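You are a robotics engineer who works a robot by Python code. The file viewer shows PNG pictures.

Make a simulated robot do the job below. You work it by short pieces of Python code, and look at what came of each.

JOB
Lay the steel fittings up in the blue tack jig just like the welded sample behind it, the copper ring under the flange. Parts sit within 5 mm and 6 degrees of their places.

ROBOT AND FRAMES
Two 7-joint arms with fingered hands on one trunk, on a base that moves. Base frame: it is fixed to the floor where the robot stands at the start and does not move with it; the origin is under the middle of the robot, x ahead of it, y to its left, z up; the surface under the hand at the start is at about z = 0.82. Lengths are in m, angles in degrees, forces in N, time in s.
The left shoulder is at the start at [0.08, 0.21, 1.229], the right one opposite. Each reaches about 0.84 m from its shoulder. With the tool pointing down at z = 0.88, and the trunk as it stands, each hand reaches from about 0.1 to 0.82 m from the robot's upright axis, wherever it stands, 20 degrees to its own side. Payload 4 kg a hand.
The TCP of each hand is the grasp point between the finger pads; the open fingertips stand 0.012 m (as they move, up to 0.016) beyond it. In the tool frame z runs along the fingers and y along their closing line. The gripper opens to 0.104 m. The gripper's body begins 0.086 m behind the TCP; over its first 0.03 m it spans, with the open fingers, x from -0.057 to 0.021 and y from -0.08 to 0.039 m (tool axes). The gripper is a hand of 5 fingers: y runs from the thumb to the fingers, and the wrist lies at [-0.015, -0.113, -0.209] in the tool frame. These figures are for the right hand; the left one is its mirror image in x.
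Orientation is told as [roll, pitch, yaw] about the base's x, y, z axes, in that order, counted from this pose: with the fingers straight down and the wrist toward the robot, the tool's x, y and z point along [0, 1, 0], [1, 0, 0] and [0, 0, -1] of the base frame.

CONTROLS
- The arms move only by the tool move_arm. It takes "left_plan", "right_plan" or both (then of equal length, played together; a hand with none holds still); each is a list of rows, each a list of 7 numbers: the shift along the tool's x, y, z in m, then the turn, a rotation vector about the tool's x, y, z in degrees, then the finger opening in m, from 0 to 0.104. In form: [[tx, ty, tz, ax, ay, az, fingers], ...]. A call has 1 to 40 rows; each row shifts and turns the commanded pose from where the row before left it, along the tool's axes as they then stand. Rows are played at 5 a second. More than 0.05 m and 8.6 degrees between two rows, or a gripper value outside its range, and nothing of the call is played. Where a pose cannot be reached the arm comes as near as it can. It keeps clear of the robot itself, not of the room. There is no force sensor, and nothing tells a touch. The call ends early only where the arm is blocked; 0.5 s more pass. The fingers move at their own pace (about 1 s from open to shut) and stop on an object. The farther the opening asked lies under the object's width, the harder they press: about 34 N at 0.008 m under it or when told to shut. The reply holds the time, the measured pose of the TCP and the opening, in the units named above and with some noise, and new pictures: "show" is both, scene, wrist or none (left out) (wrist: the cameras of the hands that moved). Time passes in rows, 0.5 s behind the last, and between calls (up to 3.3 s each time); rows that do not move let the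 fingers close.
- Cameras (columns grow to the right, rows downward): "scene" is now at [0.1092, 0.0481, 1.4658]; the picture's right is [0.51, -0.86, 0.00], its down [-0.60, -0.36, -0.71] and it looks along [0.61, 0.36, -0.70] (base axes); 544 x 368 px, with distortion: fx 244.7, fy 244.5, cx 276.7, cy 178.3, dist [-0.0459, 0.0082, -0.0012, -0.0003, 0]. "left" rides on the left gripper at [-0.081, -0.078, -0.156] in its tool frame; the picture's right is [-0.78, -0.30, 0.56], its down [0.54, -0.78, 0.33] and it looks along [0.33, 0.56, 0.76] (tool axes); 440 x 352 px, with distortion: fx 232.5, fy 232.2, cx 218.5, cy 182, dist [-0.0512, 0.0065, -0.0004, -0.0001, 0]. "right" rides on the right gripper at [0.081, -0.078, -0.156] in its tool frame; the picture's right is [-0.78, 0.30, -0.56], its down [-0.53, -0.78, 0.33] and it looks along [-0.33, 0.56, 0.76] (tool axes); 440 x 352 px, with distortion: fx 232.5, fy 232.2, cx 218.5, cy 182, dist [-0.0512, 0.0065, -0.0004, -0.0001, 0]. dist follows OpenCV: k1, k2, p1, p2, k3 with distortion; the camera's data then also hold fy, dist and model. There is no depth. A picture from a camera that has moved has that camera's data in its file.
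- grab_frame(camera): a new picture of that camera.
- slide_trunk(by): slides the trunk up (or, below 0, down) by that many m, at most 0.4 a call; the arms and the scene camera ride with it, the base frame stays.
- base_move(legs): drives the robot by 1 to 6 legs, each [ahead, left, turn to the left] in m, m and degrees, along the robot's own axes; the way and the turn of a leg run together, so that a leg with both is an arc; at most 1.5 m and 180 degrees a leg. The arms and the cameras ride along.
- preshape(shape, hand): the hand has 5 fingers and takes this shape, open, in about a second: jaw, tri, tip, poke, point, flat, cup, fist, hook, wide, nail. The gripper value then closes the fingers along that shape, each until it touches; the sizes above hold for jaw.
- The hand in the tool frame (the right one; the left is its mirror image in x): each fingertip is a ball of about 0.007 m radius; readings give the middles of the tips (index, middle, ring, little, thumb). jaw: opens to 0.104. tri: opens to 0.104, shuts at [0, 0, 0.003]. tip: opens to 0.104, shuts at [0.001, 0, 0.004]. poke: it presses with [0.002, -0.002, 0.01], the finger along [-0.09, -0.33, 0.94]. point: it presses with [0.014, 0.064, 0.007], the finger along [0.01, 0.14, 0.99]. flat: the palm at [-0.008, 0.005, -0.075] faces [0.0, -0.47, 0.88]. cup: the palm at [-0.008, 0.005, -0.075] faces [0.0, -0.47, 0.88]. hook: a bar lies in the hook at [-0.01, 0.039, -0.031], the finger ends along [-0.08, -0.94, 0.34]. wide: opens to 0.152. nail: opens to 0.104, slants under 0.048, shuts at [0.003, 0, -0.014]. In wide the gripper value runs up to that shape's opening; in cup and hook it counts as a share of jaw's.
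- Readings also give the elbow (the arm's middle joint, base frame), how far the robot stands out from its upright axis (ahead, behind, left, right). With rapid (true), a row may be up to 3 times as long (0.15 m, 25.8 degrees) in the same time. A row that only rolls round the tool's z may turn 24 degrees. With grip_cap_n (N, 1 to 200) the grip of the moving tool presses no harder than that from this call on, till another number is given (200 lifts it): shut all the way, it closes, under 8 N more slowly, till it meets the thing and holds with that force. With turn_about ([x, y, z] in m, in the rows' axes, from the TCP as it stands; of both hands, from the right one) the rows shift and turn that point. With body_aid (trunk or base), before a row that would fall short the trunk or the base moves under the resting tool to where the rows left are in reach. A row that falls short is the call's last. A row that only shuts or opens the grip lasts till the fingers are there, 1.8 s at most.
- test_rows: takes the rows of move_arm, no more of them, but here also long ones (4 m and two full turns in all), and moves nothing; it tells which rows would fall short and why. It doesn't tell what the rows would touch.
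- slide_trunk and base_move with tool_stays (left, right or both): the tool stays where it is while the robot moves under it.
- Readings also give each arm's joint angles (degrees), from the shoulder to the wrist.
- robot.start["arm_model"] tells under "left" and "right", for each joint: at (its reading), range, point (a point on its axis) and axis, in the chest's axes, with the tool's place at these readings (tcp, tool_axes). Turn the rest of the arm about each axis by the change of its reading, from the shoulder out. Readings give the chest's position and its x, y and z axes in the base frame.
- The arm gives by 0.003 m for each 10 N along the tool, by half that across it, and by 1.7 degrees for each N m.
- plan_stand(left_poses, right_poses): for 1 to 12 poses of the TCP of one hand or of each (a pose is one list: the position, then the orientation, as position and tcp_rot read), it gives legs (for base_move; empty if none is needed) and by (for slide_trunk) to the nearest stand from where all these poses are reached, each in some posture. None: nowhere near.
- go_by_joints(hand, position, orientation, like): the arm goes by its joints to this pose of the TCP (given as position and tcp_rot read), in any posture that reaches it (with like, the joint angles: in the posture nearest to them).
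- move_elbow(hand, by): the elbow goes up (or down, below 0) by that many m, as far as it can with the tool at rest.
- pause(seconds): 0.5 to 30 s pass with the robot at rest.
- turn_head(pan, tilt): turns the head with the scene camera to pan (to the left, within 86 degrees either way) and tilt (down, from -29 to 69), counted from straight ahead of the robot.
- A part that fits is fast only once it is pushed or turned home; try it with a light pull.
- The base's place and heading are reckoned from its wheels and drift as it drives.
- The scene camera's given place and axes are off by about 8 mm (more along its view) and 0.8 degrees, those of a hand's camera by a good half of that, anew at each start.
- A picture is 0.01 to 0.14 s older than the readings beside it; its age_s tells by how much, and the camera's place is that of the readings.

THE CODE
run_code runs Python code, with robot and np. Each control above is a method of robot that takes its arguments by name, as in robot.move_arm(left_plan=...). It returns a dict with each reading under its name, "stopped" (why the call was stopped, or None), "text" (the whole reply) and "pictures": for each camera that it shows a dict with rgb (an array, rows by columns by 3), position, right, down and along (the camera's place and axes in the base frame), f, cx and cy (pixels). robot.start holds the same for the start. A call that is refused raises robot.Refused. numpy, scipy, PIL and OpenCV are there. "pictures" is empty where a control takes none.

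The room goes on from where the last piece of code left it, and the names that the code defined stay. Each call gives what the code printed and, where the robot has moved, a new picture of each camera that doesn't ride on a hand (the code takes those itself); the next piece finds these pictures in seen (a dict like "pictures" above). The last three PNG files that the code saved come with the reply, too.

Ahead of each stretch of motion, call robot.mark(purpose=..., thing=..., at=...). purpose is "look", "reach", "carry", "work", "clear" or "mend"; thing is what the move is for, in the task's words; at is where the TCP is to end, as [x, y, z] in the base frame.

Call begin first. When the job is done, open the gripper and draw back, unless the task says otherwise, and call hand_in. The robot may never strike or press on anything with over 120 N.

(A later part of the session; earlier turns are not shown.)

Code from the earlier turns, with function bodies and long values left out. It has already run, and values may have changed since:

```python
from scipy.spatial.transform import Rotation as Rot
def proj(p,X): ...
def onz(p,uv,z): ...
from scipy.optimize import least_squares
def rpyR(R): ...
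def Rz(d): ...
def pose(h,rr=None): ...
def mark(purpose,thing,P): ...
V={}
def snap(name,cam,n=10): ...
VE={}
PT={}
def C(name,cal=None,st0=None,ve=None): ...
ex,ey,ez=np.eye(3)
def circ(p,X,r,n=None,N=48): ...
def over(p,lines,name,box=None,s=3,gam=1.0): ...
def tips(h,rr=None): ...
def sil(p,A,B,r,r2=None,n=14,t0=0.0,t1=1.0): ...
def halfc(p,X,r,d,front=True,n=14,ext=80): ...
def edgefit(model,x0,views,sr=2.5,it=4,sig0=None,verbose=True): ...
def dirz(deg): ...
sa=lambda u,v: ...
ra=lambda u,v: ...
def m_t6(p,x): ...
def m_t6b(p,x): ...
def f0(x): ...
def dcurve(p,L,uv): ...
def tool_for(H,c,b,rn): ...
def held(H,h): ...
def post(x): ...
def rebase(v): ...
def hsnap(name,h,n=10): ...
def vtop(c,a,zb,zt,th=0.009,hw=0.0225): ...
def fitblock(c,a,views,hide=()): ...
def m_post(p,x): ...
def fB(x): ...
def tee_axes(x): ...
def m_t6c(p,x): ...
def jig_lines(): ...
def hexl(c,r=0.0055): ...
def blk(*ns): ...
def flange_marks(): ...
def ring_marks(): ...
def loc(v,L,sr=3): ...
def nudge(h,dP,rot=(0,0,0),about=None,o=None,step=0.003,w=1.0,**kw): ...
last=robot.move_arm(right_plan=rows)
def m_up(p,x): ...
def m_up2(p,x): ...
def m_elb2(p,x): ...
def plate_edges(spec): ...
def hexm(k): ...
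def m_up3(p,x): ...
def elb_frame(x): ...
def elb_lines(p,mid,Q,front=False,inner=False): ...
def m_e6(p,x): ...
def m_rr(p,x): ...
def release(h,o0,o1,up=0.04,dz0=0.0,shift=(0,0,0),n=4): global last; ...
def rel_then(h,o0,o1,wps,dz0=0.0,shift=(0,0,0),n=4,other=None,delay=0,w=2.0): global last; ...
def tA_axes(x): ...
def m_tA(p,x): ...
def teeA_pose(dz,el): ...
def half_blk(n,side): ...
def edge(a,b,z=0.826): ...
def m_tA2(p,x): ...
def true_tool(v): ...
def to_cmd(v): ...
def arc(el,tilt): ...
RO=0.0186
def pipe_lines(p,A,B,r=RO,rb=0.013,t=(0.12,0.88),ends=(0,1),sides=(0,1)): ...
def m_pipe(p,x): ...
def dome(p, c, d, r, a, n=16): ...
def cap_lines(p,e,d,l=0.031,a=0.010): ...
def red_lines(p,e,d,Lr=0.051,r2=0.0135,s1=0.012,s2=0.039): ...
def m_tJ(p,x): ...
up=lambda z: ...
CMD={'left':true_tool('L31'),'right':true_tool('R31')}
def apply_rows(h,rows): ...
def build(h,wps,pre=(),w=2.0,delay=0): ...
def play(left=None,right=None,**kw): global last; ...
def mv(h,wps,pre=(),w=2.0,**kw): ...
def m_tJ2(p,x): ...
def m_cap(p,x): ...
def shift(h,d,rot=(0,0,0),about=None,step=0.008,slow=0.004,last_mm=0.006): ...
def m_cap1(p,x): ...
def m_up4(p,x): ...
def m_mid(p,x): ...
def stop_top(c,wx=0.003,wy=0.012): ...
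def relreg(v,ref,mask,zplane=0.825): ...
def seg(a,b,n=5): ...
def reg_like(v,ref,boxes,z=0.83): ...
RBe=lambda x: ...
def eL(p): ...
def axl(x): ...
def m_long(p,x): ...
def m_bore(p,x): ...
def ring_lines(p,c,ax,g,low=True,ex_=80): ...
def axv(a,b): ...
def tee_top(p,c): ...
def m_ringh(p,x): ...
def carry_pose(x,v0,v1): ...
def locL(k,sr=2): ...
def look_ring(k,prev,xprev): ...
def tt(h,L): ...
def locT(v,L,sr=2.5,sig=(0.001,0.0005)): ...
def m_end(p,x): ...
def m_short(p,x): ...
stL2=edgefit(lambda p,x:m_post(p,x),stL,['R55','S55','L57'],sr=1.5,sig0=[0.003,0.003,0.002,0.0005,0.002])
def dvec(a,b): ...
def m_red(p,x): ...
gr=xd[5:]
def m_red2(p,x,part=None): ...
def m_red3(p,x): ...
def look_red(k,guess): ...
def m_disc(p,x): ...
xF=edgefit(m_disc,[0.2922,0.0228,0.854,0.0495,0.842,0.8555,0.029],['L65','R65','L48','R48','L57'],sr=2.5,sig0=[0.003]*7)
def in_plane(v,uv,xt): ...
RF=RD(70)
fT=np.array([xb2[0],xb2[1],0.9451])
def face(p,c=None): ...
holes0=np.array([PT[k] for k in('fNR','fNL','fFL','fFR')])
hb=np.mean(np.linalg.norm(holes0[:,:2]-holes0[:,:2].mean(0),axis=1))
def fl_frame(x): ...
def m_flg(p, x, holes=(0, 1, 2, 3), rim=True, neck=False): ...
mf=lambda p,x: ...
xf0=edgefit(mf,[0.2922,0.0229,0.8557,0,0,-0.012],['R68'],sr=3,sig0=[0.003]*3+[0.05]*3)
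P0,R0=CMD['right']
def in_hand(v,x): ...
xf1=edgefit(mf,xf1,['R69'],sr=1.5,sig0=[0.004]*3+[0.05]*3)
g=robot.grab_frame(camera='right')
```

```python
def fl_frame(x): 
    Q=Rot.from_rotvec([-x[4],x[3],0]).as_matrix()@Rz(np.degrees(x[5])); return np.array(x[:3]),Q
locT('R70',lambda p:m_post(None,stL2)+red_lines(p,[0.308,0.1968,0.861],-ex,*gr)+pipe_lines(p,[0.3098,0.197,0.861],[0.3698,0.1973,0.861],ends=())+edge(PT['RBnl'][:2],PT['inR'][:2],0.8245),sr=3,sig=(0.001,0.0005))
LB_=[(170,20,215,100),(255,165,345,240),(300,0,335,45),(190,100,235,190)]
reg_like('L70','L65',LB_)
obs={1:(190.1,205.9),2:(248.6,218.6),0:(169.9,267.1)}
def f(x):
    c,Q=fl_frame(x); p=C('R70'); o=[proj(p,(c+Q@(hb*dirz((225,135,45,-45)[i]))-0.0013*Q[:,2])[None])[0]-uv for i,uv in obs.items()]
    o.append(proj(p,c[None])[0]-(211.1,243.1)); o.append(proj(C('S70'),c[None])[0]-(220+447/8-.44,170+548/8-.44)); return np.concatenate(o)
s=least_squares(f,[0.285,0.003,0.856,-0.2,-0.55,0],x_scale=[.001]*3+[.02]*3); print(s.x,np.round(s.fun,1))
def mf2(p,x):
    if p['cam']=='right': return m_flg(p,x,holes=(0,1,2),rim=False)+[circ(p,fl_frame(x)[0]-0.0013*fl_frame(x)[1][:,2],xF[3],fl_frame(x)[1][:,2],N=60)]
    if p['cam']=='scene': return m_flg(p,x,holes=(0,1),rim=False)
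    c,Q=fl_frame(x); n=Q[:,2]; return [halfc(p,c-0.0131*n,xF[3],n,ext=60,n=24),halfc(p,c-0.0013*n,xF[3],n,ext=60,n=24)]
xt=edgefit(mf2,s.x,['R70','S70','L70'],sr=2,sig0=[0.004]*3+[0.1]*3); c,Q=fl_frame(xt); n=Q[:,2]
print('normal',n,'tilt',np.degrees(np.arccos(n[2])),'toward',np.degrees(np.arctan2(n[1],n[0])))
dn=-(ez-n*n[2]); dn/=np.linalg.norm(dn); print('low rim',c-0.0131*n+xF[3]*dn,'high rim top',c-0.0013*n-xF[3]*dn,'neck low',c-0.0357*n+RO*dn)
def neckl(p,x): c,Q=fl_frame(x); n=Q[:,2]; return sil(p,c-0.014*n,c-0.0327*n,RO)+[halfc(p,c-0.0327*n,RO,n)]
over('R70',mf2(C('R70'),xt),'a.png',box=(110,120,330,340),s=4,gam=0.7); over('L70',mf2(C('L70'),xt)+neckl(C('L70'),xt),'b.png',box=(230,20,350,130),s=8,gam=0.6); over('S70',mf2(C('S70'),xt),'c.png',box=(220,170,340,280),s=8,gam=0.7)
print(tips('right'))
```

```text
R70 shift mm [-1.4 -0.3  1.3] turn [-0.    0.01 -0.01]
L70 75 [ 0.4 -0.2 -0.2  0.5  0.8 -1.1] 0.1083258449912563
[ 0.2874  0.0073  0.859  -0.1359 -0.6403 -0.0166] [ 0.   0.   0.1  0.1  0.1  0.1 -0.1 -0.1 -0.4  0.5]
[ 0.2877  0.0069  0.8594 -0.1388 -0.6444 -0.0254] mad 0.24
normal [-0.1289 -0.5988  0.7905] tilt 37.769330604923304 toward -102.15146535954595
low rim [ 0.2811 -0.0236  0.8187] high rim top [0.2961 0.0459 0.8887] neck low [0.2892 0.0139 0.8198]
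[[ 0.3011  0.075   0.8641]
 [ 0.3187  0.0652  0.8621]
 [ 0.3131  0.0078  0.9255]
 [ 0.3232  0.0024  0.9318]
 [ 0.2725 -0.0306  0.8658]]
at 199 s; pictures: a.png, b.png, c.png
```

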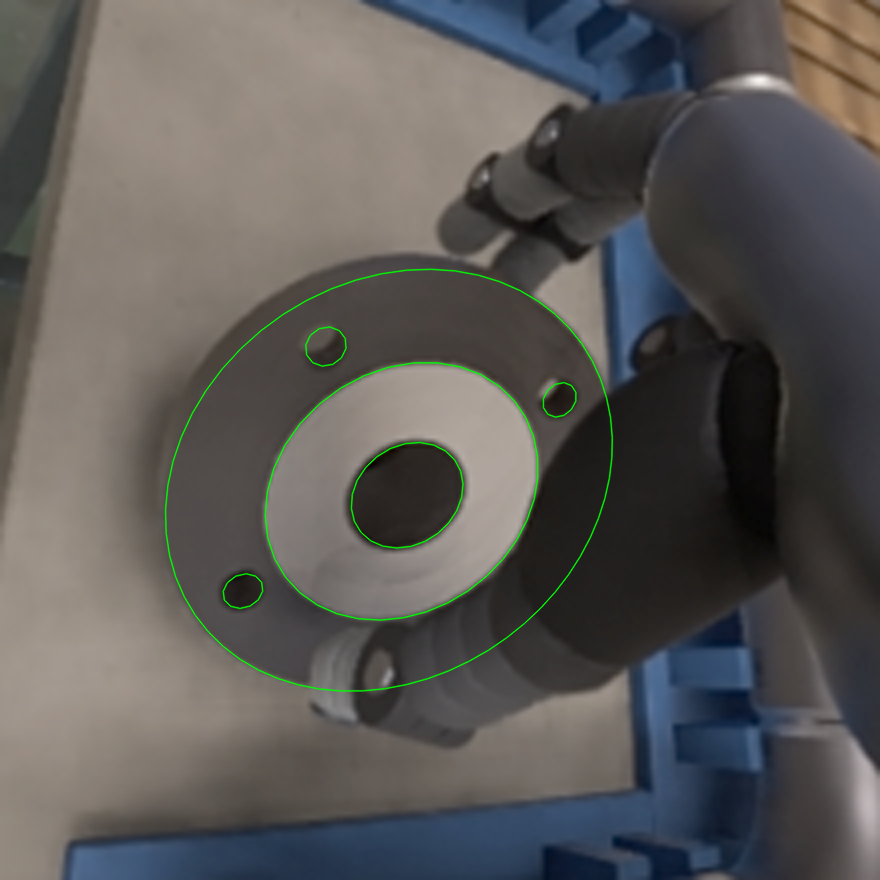

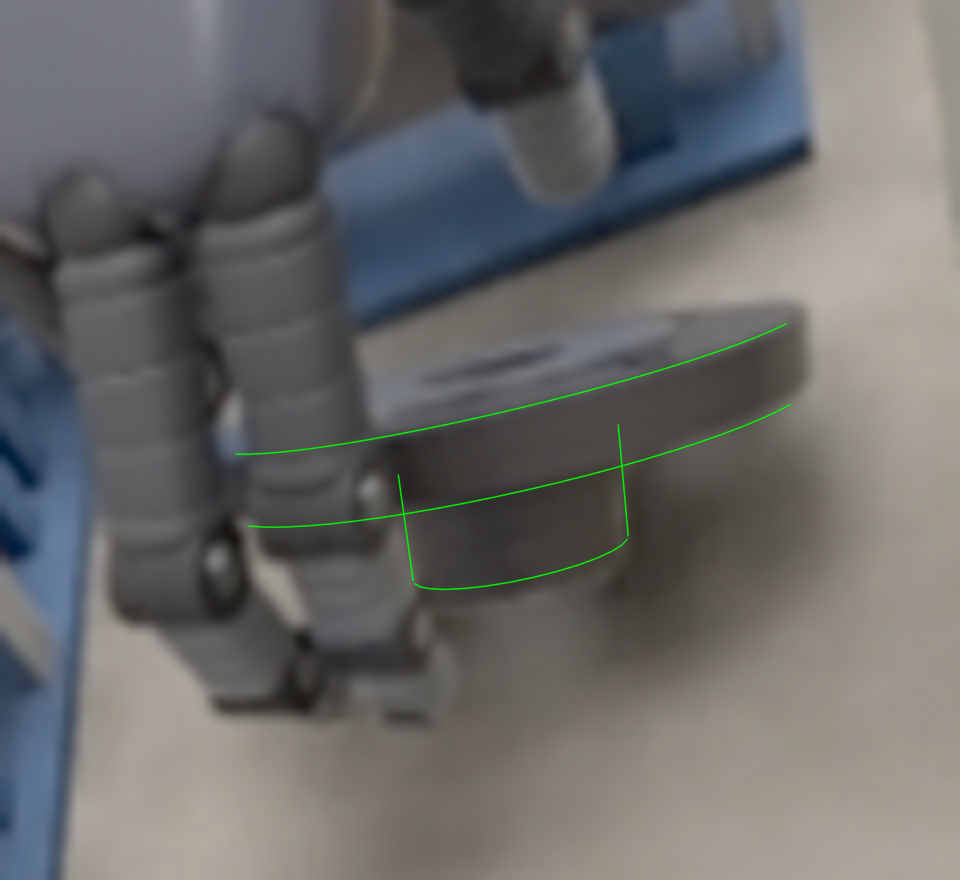

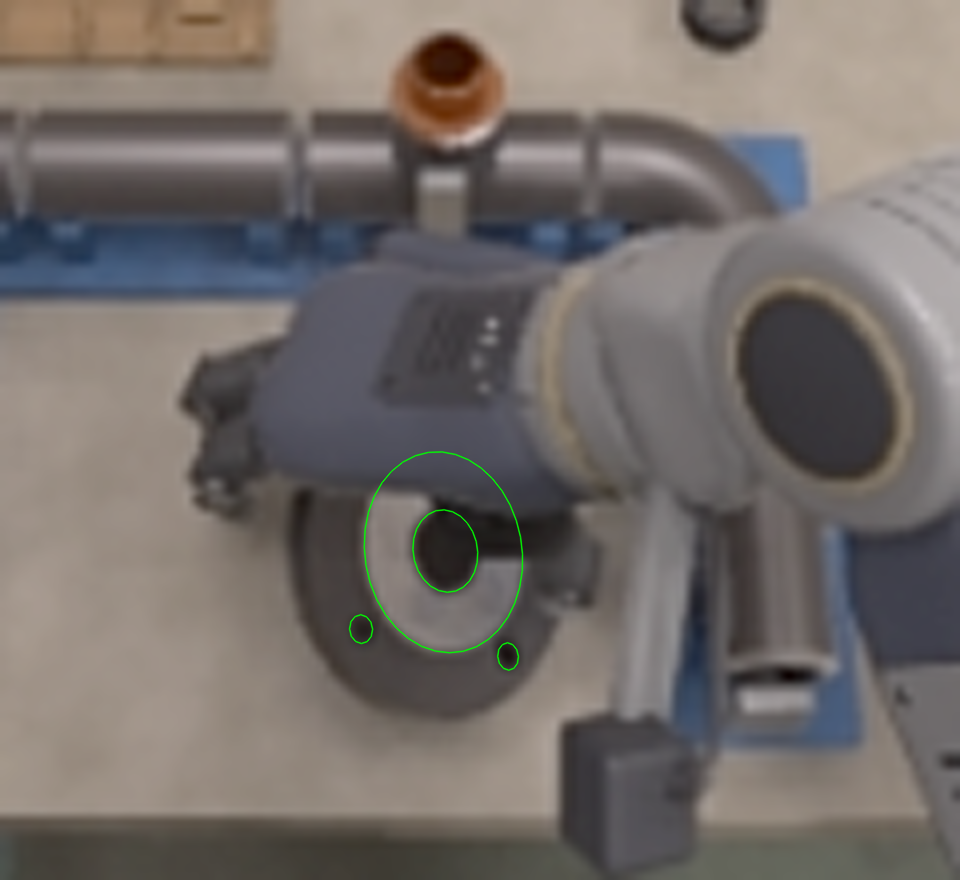

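```python
c,Q=fl_frame(xt); n=Q[:,2]; u=-dn
thumbC=c+0.030*u+0.007*n; op=0.052
Pc=thumbC-RF@np.array([0,-(op/2+0.0083),0.003]); print(thumbC,Pc)
P0,R0=CMD['right']
mark('mend','flange',Pc-up(0.008))
mv('right',[(P0+[0.001,0.003,0.014],RF,0.096,0.014),(np.array([0.297,0.040,0.896]),RF,0.075,0.014),(Pc+up(0.010),RF,op,0.010),(Pc+up(0.005),RF,op,0.004)],w=1.5)
print(np.array(last['right_fingertips'])); print(tips('right'))
hsnap('R71','right',10); hsnap('L71','left',10)
over('R71',mf2(C('R71'),xt),'a.png',box=(110,130,330,350),s=4,gam=0.7); over('L71',mf2(C('L71'),xt),'b.png',box=(170,0,380,140),s=5,gam=0.7)
```

```text
[0.2917 0.0259 0.8833] [0.3035 0.0581 0.8863]
right t 201.0 at [0.3034 0.0595 0.8918] [-0.5 -0.3 70. ] err [-0.1  1.4  0.5] [ 0.1 -0.6 -0. ] open 0.0486 q [ 24.  12. -69. 117.  23. -84. -16.]
[[ 0.0095  0.0315  0.0037]
 [-0.0091  0.032   0.0035]
 [-0.0253 -0.0075 -0.056 ]
 [-0.0372 -0.0082 -0.0622]
 [-0.0007 -0.0304  0.0019]]
[[0.3053 0.0924 0.8882]
 [0.3229 0.0865 0.8885]
 [0.324  0.0437 0.948 ]
 [0.3349 0.039  0.9543]
 [0.2937 0.0307 0.8897]]
at 201 s; pictures: scene, a.png, b.png
```

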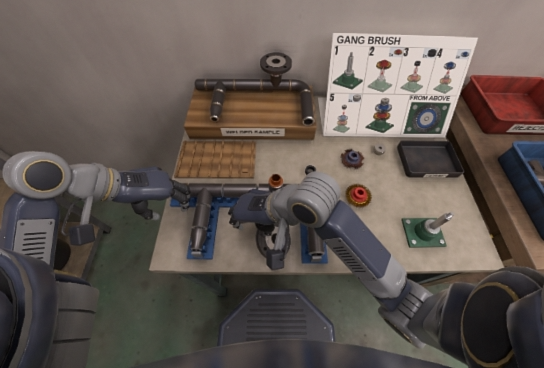

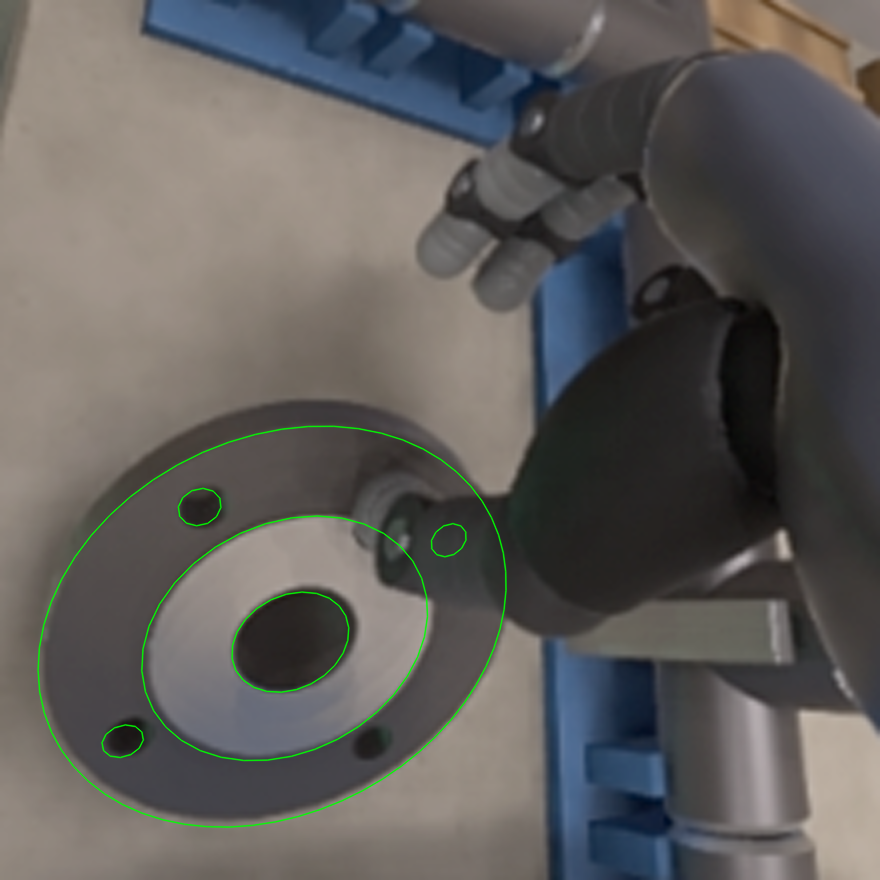

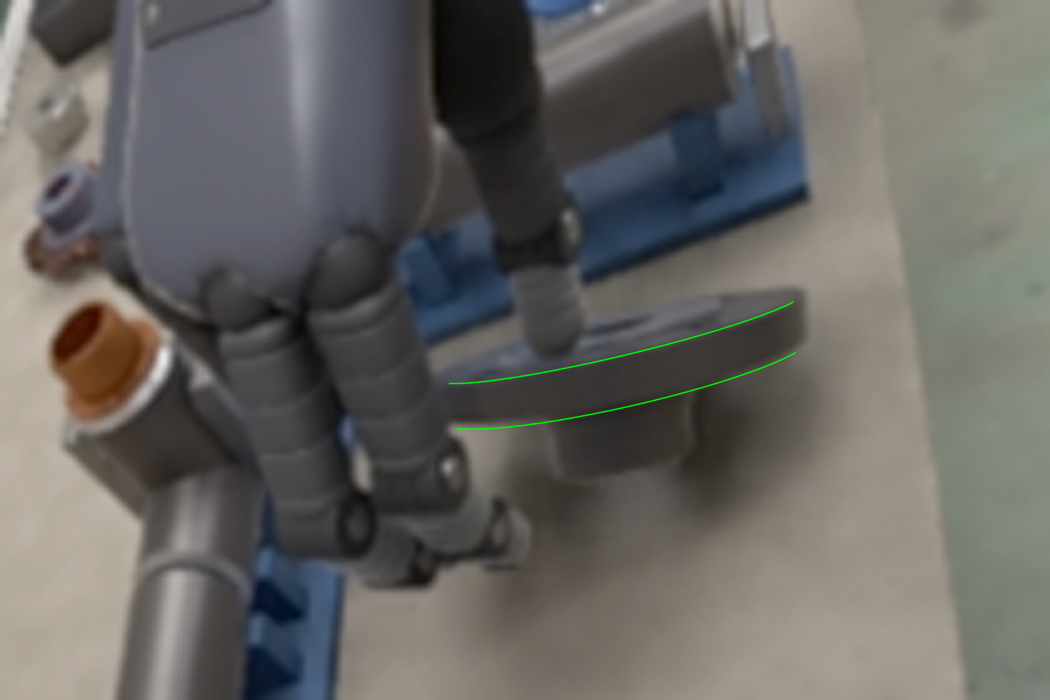

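```python
P0,R0=CMD['right']
mv('right',[(P0+[0,0.001,-0.012],R0,None,0.003)],w=1.0)
hsnap('R72','right',3); hsnap('L72','left',3)
over('R72',[],'a.png',box=(110,130,330,350),s=4,gam=0.7); over('L72',[],'b.png',box=(170,0,380,140),s=5,gam=0.7)
```

```text
right t 202.4 at [0.3039 0.0592 0.8802] [-0.5 -0.3 70. ] err [0.4 0.1 0.9] [ 0.1 -0.6 -0. ] open 0.0511 q [ 26.   8. -70. 116.  22. -83. -20.]
at 203 s; pictures: scene, a.png, b.png
```

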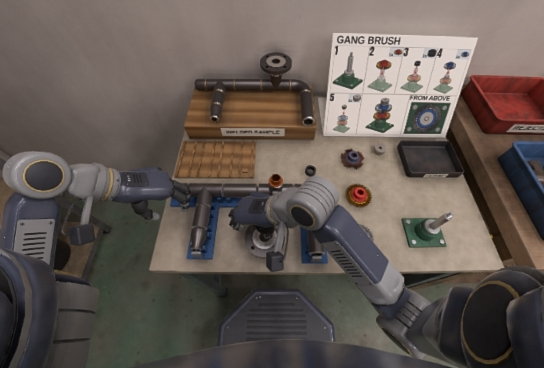

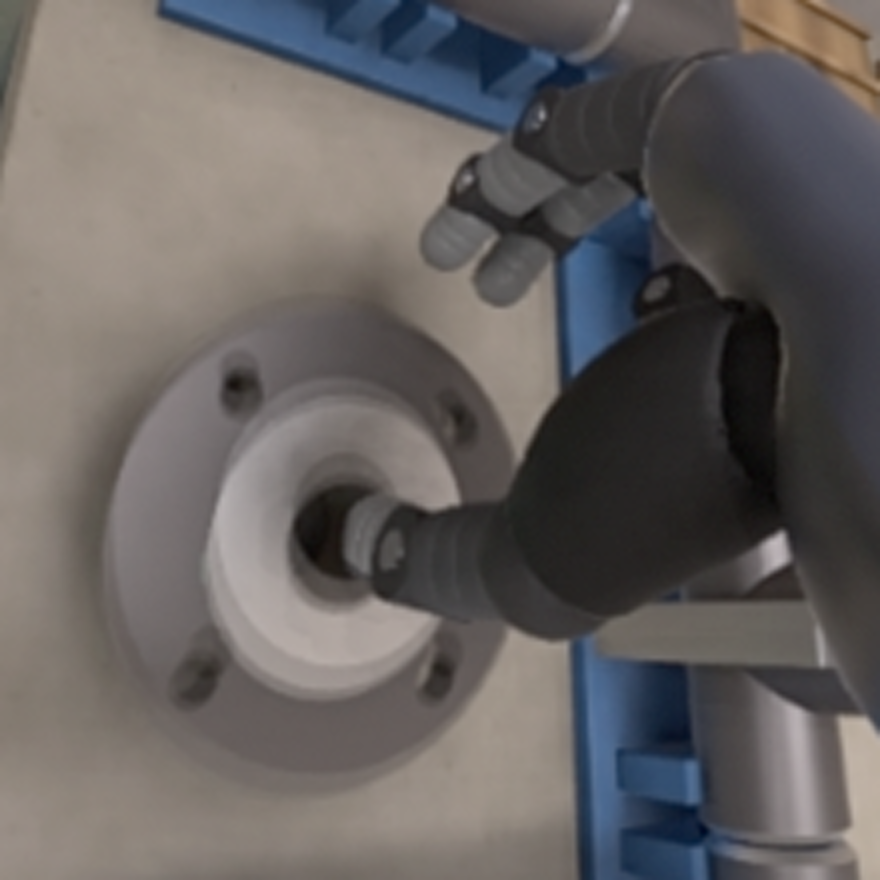

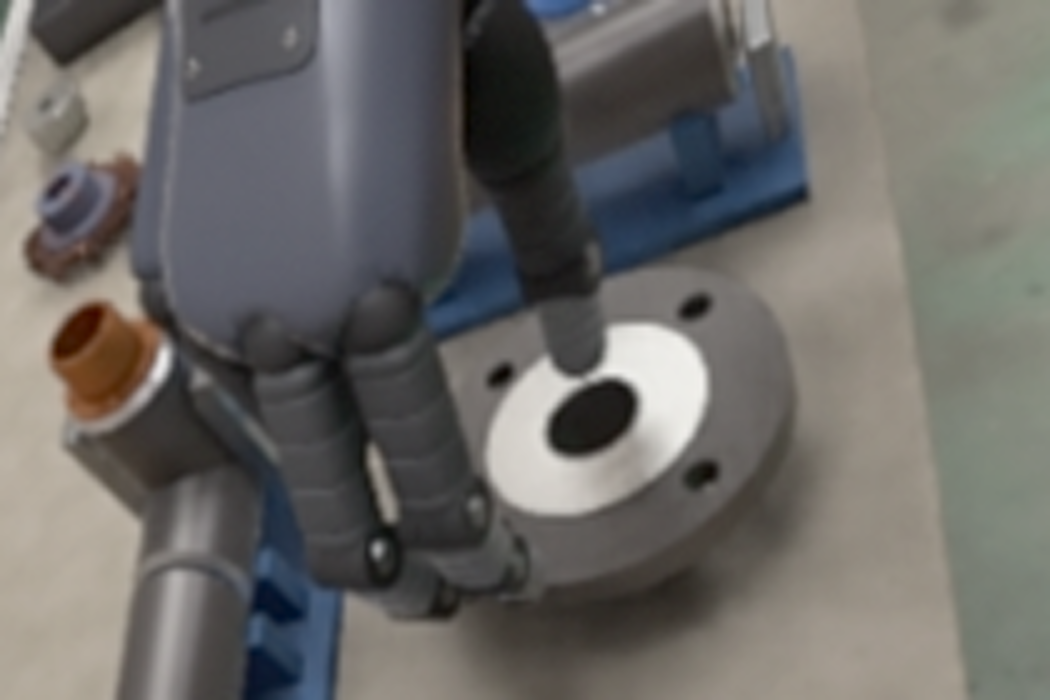

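```python
hsnap('R73','right',10); hsnap('L73','left',10)
def bgR(p): return m_post(None,stL2)+red_lines(p,[0.308,0.1968,0.861],-ex,*gr)+pipe_lines(p,[0.3098,0.197,0.861],[0.3698,0.1973,0.861],ends=())
locT('R73',lambda p:bgR(p)+half_blk('r8',1)+half_blk('r9',1),sr=3,sig=(0.001,0.0005))
reg_like('L73','L65',[(170,20,190,100),(255,165,345,240),(300,0,335,45),(190,110,215,190)])
mf3=lambda p,x:m_flg(p,x,holes=(0,1,2,3) if p['cam']=='right' else (0,1,3))
c0=onz(C('L73'),np.array([170+593/5-.4,417/5-.4]),0.8557); print(c0)
xf2=edgefit(mf3,[*c0,0,0,-0.01],['R73','L73'],sr=4,sig0=[0.004]*3+[0.02,0.02,0.1]); xf2=edgefit(mf3,xf2,['R73','L73'],sr=1.5,sig0=[0.004]*3+[0.02,0.02,0.1]); print(np.degrees(xf2[3:]))
Pt,Rt=true_tool('R73'); print(Pt,rpyR(Rt),CMD['right'][0],in_hand('R73',xf2),np.array(last['right_fingertips']))
over('R73',mf3(C('R73'),xf2)+[Pt+Rt@t for t in np.array(last['right_fingertips'])],'a.png',box=(110,130,330,350),s=4,gam=0.7); over('L73',mf3(C('L73'),xf2)+[Pt+Rt@t for t in np.array(last['right_fingertips'])],'b.png',box=(170,0,380,140),s=5,gam=0.7)
```

```text
R73 shift mm [ 0.   4.3 -3.9] turn [-0.01 -0.    0.02]
L73 54 [ 0.5 -0.6 -0.5  0.7  0.8 -1. ] 0.12095021222020819
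[0.294  0.0331 0.8557]
[ 0.2934  0.0369  0.8593  0.0176  0.0054 -0.0035] mad 0.39
[ 0.2934  0.0367  0.8592  0.0103  0.0027 -0.004 ] mad 0.20
[ 0.5894  0.1543 -0.2317]
[0.3039 0.0635 0.8764] [-0.5062 -0.2965 70.0186] [0.3035 0.0591 0.8793] (array([  0.9, -28.8,  17. ]), array([-1. ,  0.6])) [[ 0.0084  0.0334  0.0039]
 [-0.0092  0.0324  0.004 ]
 [-0.0257 -0.0072 -0.0546]
 [-0.0372 -0.0082 -0.0622]
 [ 0.0003 -0.0337  0.0034]]
at 203 s; pictures: a.png, b.png
```

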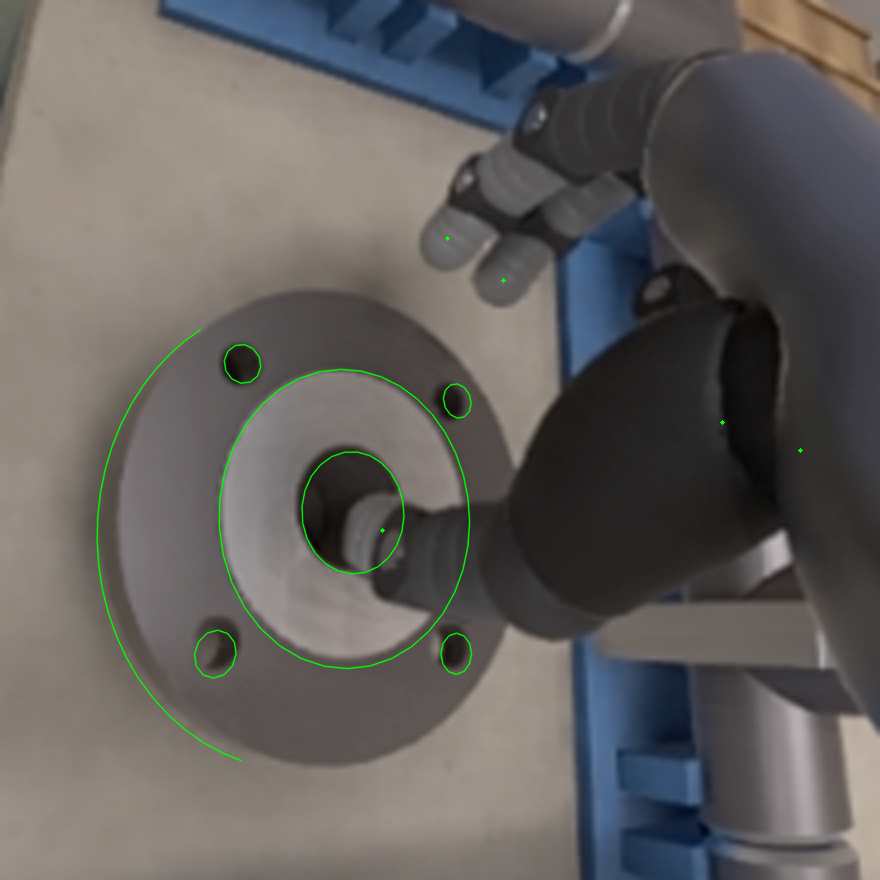

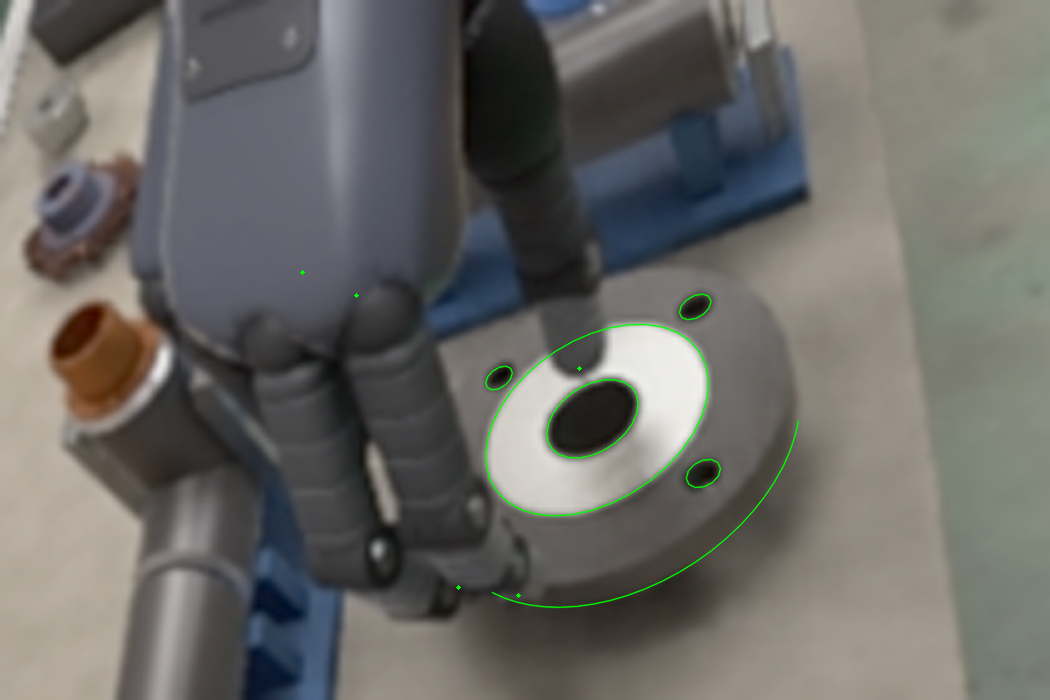

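```python
VE.pop('R73',None)
lv=[1e-4,1e-4,0.1]
xa=edgefit(mf3,[0.294,0.033,0.8557,0,0,-0.01],['L73'],sr=3,sig0=[0.004,0.004,1e-5]+lv)
xb_=edgefit(mf3,xa,['R73'],sr=3,sig0=[0.004,0.004,0.003,0.003,0.003,0.1]); xb_=edgefit(mf3,xb_,['R73'],sr=1.5,sig0=[0.004,0.004,0.003,0.003,0.003,0.1])
Pt,Rt=true_tool('R73'); print(Pt,in_hand('R73',xb_),np.degrees(xb_[3:]))
over('R73',mf3(C('R73'),xb_)+[Pt+Rt@t for t in np.array(last['right_fingertips'])],'a.png',box=(110,130,330,350),s=4,gam=0.7); over('L73',mf3(C('L73'),xa)+[Pt+Rt@t for t in np.array(last['right_fingertips'])],'b.png',box=(170,0,380,140),s=5,gam=0.7)
```

```text
[ 0.2945  0.0333  0.8557 -0.      0.     -0.012 ] mad 0.17
[ 0.296   0.0341  0.8567  0.0013  0.0443 -0.009 ] mad 0.35
[ 0.2959  0.0341  0.8568  0.0026  0.0447 -0.0094] mad 0.28
[0.3039 0.0592 0.8802] (array([ -0.8, -26.4,  23.2]), array([0.2, 2.8])) [ 0.1482  2.5635 -0.5405]
at 203 s; pictures: a.png, b.png
```

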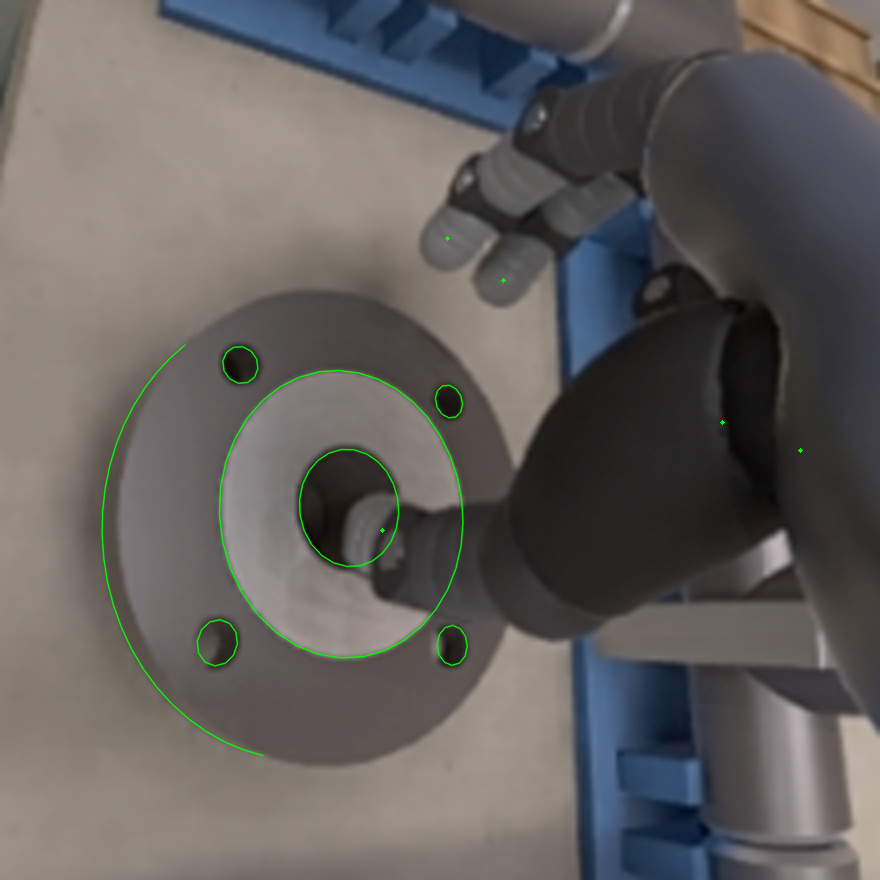

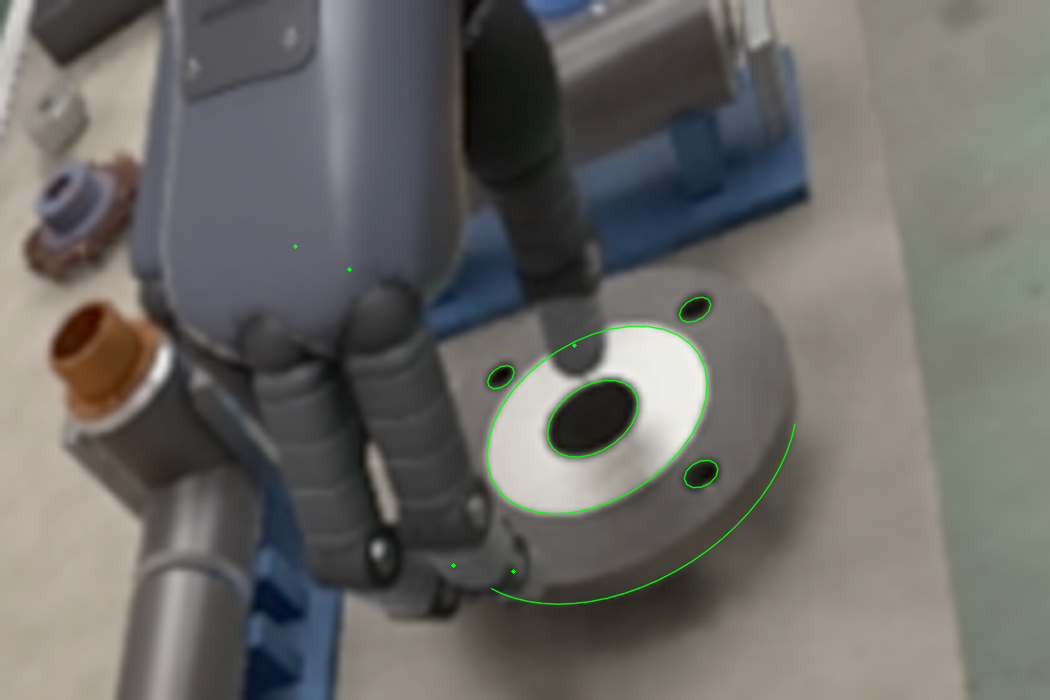

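```python
hsnap('R74','right',10); hsnap('L74','left',10)
print(np.abs(V['R74']['rgb'].astype(float)-V['R73']['rgb'])[200:320,140:240].mean())
reg_like('L74','L65',[(170,20,190,100),(255,165,345,240),(300,0,335,45),(190,110,215,190)])
xa=edgefit(mf3,[0.294,0.033,0.8557,0,0,-0.01],['L74'],sr=3,sig0=[0.004,0.004,1e-5]+lv)
xb_=edgefit(mf3,xb_*[1,1,1,0,0,1],['R74'],sr=3,sig0=[0.004,0.004,0.003,0.01,0.01,0.1]); xb_=edgefit(mf3,xb_,['R74'],sr=1.5,sig0=[0.004,0.004,0.003,0.01,0.01,0.1])
Pt,Rt=true_tool('R74'); print(Pt,in_hand('R74',xb_),np.degrees(xb_[3:]))
over('R74',mf3(C('R74'),xb_),'a.png',box=(110,130,330,350),s=4,gam=0.7); over('L74',mf3(C('L74'),xa),'b.png',box=(170,0,380,140),s=5,gam=0.7)
```

```text
1.6339722222222222
L74 54 [ 0.4 -0.5 -0.4  0.5  0.9 -0.7] 0.09848073595485118
[ 0.2945  0.0332  0.8557 -0.      0.     -0.0117] mad 0.18
[ 0.2959  0.0341  0.8571  0.0122  0.0391 -0.0049] mad 0.28
[ 0.2958  0.0341  0.8573  0.0157  0.0414 -0.0056] mad 0.24
[0.3039 0.0592 0.8802] (array([ -0.8, -26.5,  22.8]), array([-0.5,  2.8])) [ 0.8994  2.3746 -0.3234]
at 203 s; pictures: a.png, b.png
```

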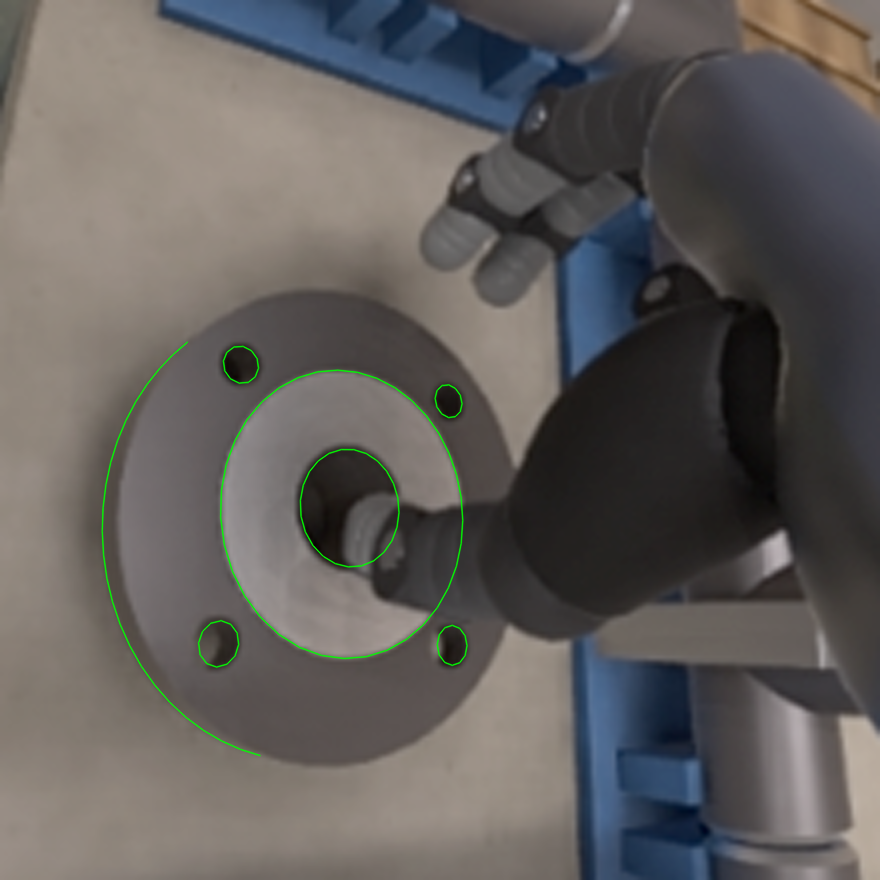

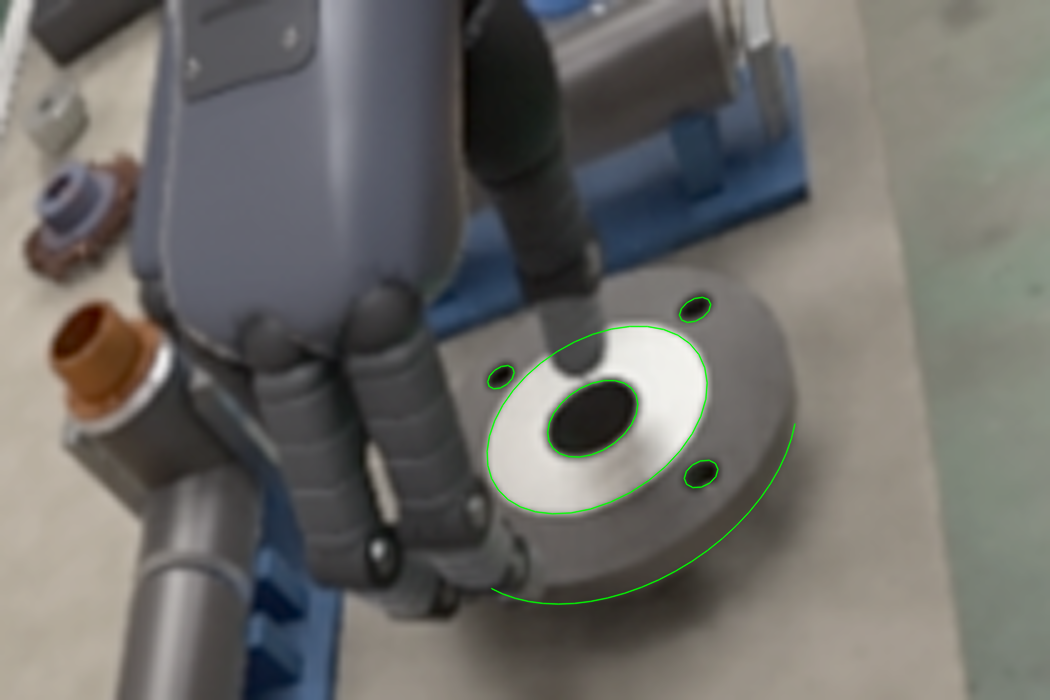

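```python
def arcs(c,r,Q,a0,a1,n=16): return np.array([c+Q@(r*dirz(a)) for a in np.linspace(a0,a1,n)])
def mfR(p,x,holes=(0,1,2),bore=(20,170),face=(0,260),far=(30,125)):
    c,Q=fl_frame(x); n=Q[:,2]; L=[arcs(c,0.0126,Q,*bore),arcs(c,xF[6],Q,*face,30),arcs(c-0.0013*n,xF[3],Q,*far)]
    for i in holes: L.append(circ(p,c+Q@(hb*dirz((225,135,45,-45)[i]))-0.0013*n,0.0041,n,N=12))
    L.append(halfc(p,c-(xF[5]-xF[4])*n,xF[3],n,ext=60,n=24)); return L
for sg in (0.05,0.001):
    xb_=edgefit(mfR,xb_*[1,1,1,0,0,1],['R74'],sr=2,sig0=[0.004,0.004,0.003,sg,sg,0.1]); print(in_hand('R74',xb_),np.degrees(xb_[3:]))
over('R74',mfR(C('R74'),xb_),'a.png',box=(125,190,255,330),s=7,gam=0.7)
VE.pop('R67',None); x_=edgefit(lambda p,x:mfR(p,x,bore=(0,360),face=(30,230),far=(95,125)),[0.2922,0.0229,0.8557,0,0,-0.012],['R67'],sr=2,sig0=[0.004,0.004,0.003,0.05,0.05,0.1]); print(np.degrees(x_[3:]))
```

```text
[ 0.2956  0.0342  0.8577  0.02    0.0466 -0.009 ] mad 0.21
(array([ -0.6, -26.5,  22.4]), array([-0.7,  3.2])) [ 1.1434  2.6694 -0.5144]
[ 0.2966  0.0344  0.8547  0.0003  0.0004 -0.0086] mad 0.31
(array([ -1.4, -25.9,  25.4]), array([-0.5,  0.3])) [ 0.0196  0.0215 -0.4939]
[ 0.292   0.0217  0.8569  0.0108  0.0067 -0.0069] mad 0.11
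[ 0.6174  0.3813 -0.3936]
at 203 s; pictures: a.png
```

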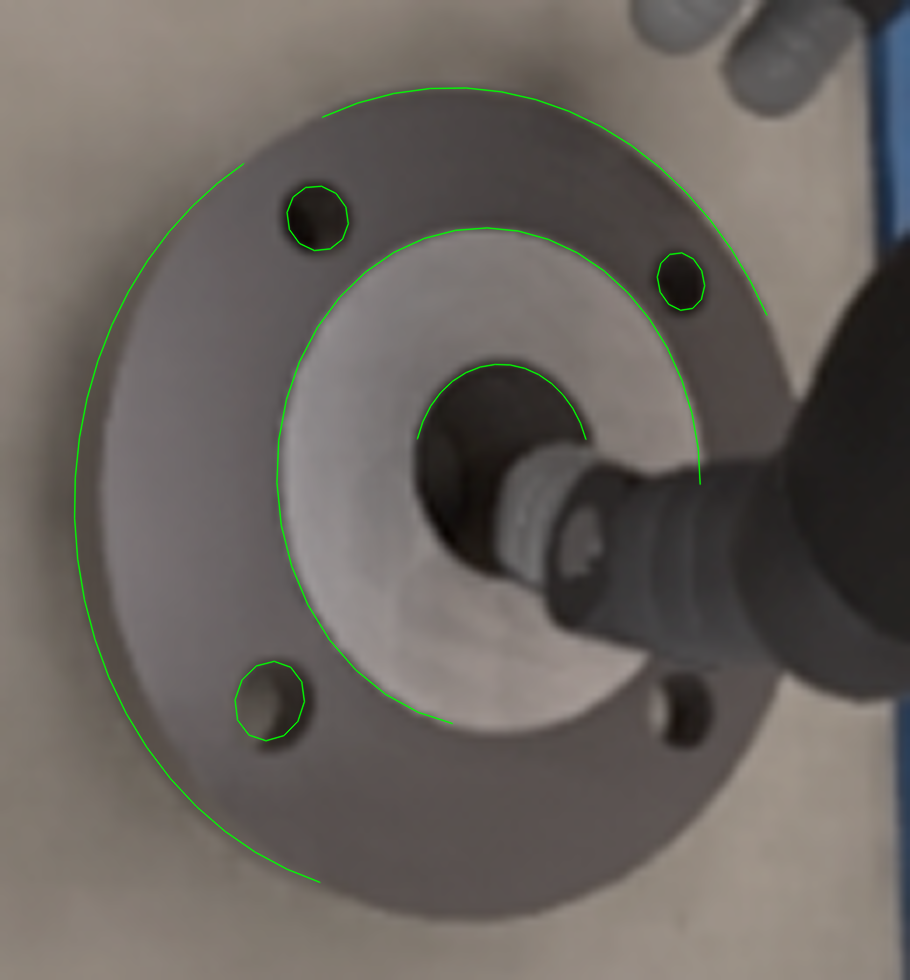

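```python
last=robot.pause(seconds=0.5)
hsnap('R75','right',10); hsnap('L75','left',10)
print(np.abs(V['R75']['rgb'].astype(float)-V['R74']['rgb'])[200:320,140:240].mean())
xb_=edgefit(mfR,[0.2955,0.0335,0.8567,0.005,0.01,-0.009],['R75'],sr=3,sig0=[0.004,0.004,0.003,0.05,0.05,0.1]); xb_=edgefit(mfR,xb_,['R75'],sr=1.5,sig0=[0.004,0.004,0.003,0.05,0.05,0.1]); print(in_hand('R75',xb_),np.degrees(xb_[3:]))
print(pose('right')[0],np.array(last['right_fingertips']))
over('R75',mfR(C('R75'),xb_),'a.png',box=(125,190,255,330),s=7,gam=0.7)
```

```text
6.217888888888889
[ 0.2954  0.0326  0.8566  0.0119  0.0025 -0.0096] mad 0.25
[ 0.2952  0.0326  0.8569  0.0145  0.0051 -0.008 ] mad 0.19
(array([ -0.6, -28.1,  23.4]), array([-1.2,  0.9])) [ 0.8283  0.2909 -0.4602]
[0.304  0.0591 0.8805] [[ 0.0084  0.0334  0.0039]
 [-0.0092  0.0324  0.004 ]
 [-0.0257 -0.0072 -0.0546]
 [-0.0372 -0.0082 -0.0622]
 [ 0.0003 -0.0337  0.0034]]
at 203 s; pictures: scene, a.png
```

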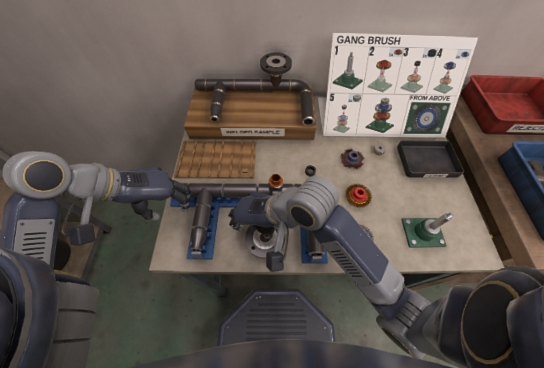

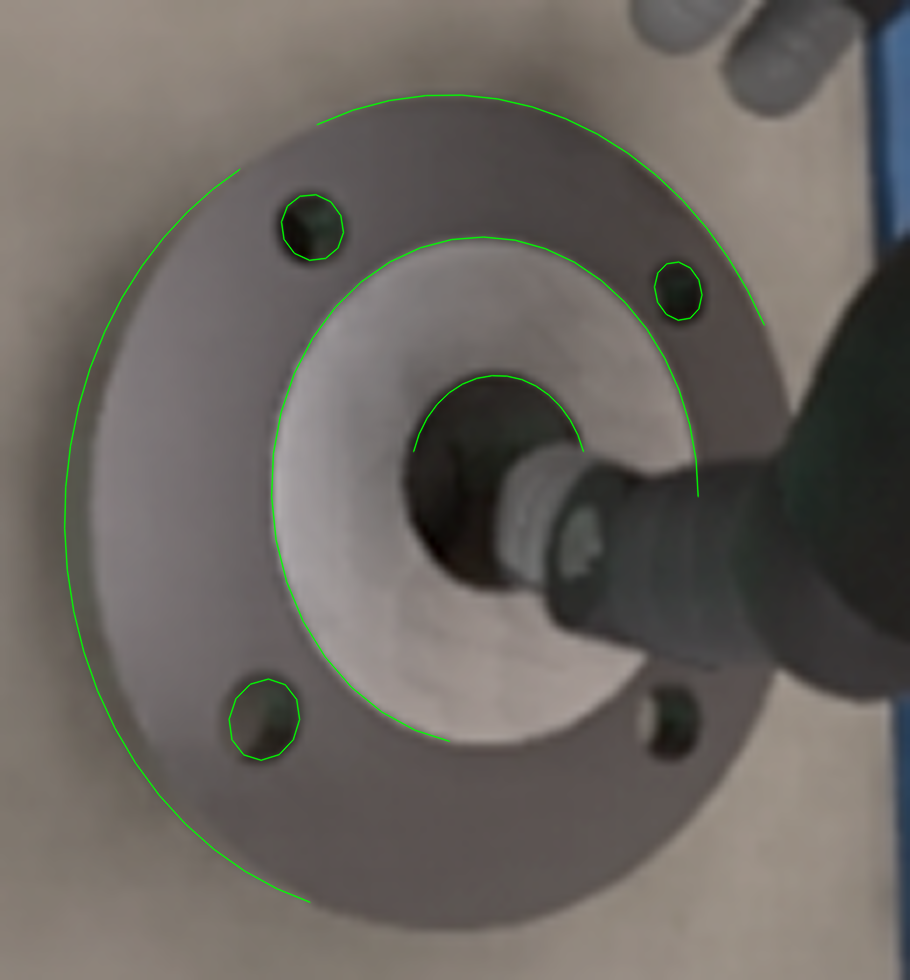

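```python
P,R=pose('right'); P0,R0=CMD['right']
cF=P+R@np.array([-0.0009,-0.0280,0.0240])
Rg=Rot.from_rotvec(np.radians(1.5)*RF[:,0]).as_matrix()@RF
thumbT=cF+0.0028*dirz(70)-up(0.0075); Pg=thumbT-Rg@np.array([0,-0.029,0.003])
Pn=P0+(Pg-P); Rn=Rg@R.T@R0; print(cF,Pg,Pn)
mark('reach','flange',Pn)
mv('right',[(Pn+up(0.022),Rn,0.042,0.005),(Pn+up(0.017),Rn,0.042,0.003),(Pn+up(0.0105),Rn,0.042,0.003)],w=1.2)
hsnap('R76','right',10); hsnap('L76','left',10); print(np.array(last['right_fingertips']))
xb_=edgefit(lambda p,x:mfR(p,x,face=(0,250),bore=(60,190),far=(100,125)),xb_,['R76'],sr=3,sig0=[0.004,0.004,0.003,0.05,0.05,0.1]); print(in_hand('R76',xb_),np.degrees(xb_[3:]))
over('R76',mfR(C('R76'),xb_),'a.png',box=(125,160,285,340),s=5,gam=0.7); over('L76',[],'b.png',box=(220,20,350,140),s=8,gam=0.7)
```

```text
[0.2955 0.0326 0.8564] [0.3064 0.0625 0.8511] [0.3059 0.0625 0.8499]
right t 204.7 at [0.3064 0.0633 0.861 ] [ 0.3  1.6 70.1] err [0.6 0.8 0.6] [ 0.1 -0.3  0.1] open 0.0425 q [ 25.   9. -70. 112.  22. -81. -19.]
[[ 0.0082  0.0288  0.004 ]
 [-0.0091  0.0263  0.0034]
 [-0.025  -0.0069 -0.0561]
 [-0.0358 -0.008  -0.061 ]
 [-0.0002 -0.029   0.0026]]
[ 0.2954  0.0338  0.8543  0.0017 -0.0063 -0.0165] mad 0.29
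(array([  0.3, -31.3,   7.6]), array([ 0.1, -1.9])) [ 0.0954 -0.3586 -0.9431]
at 205 s; pictures: scene, a.png, b.png
```

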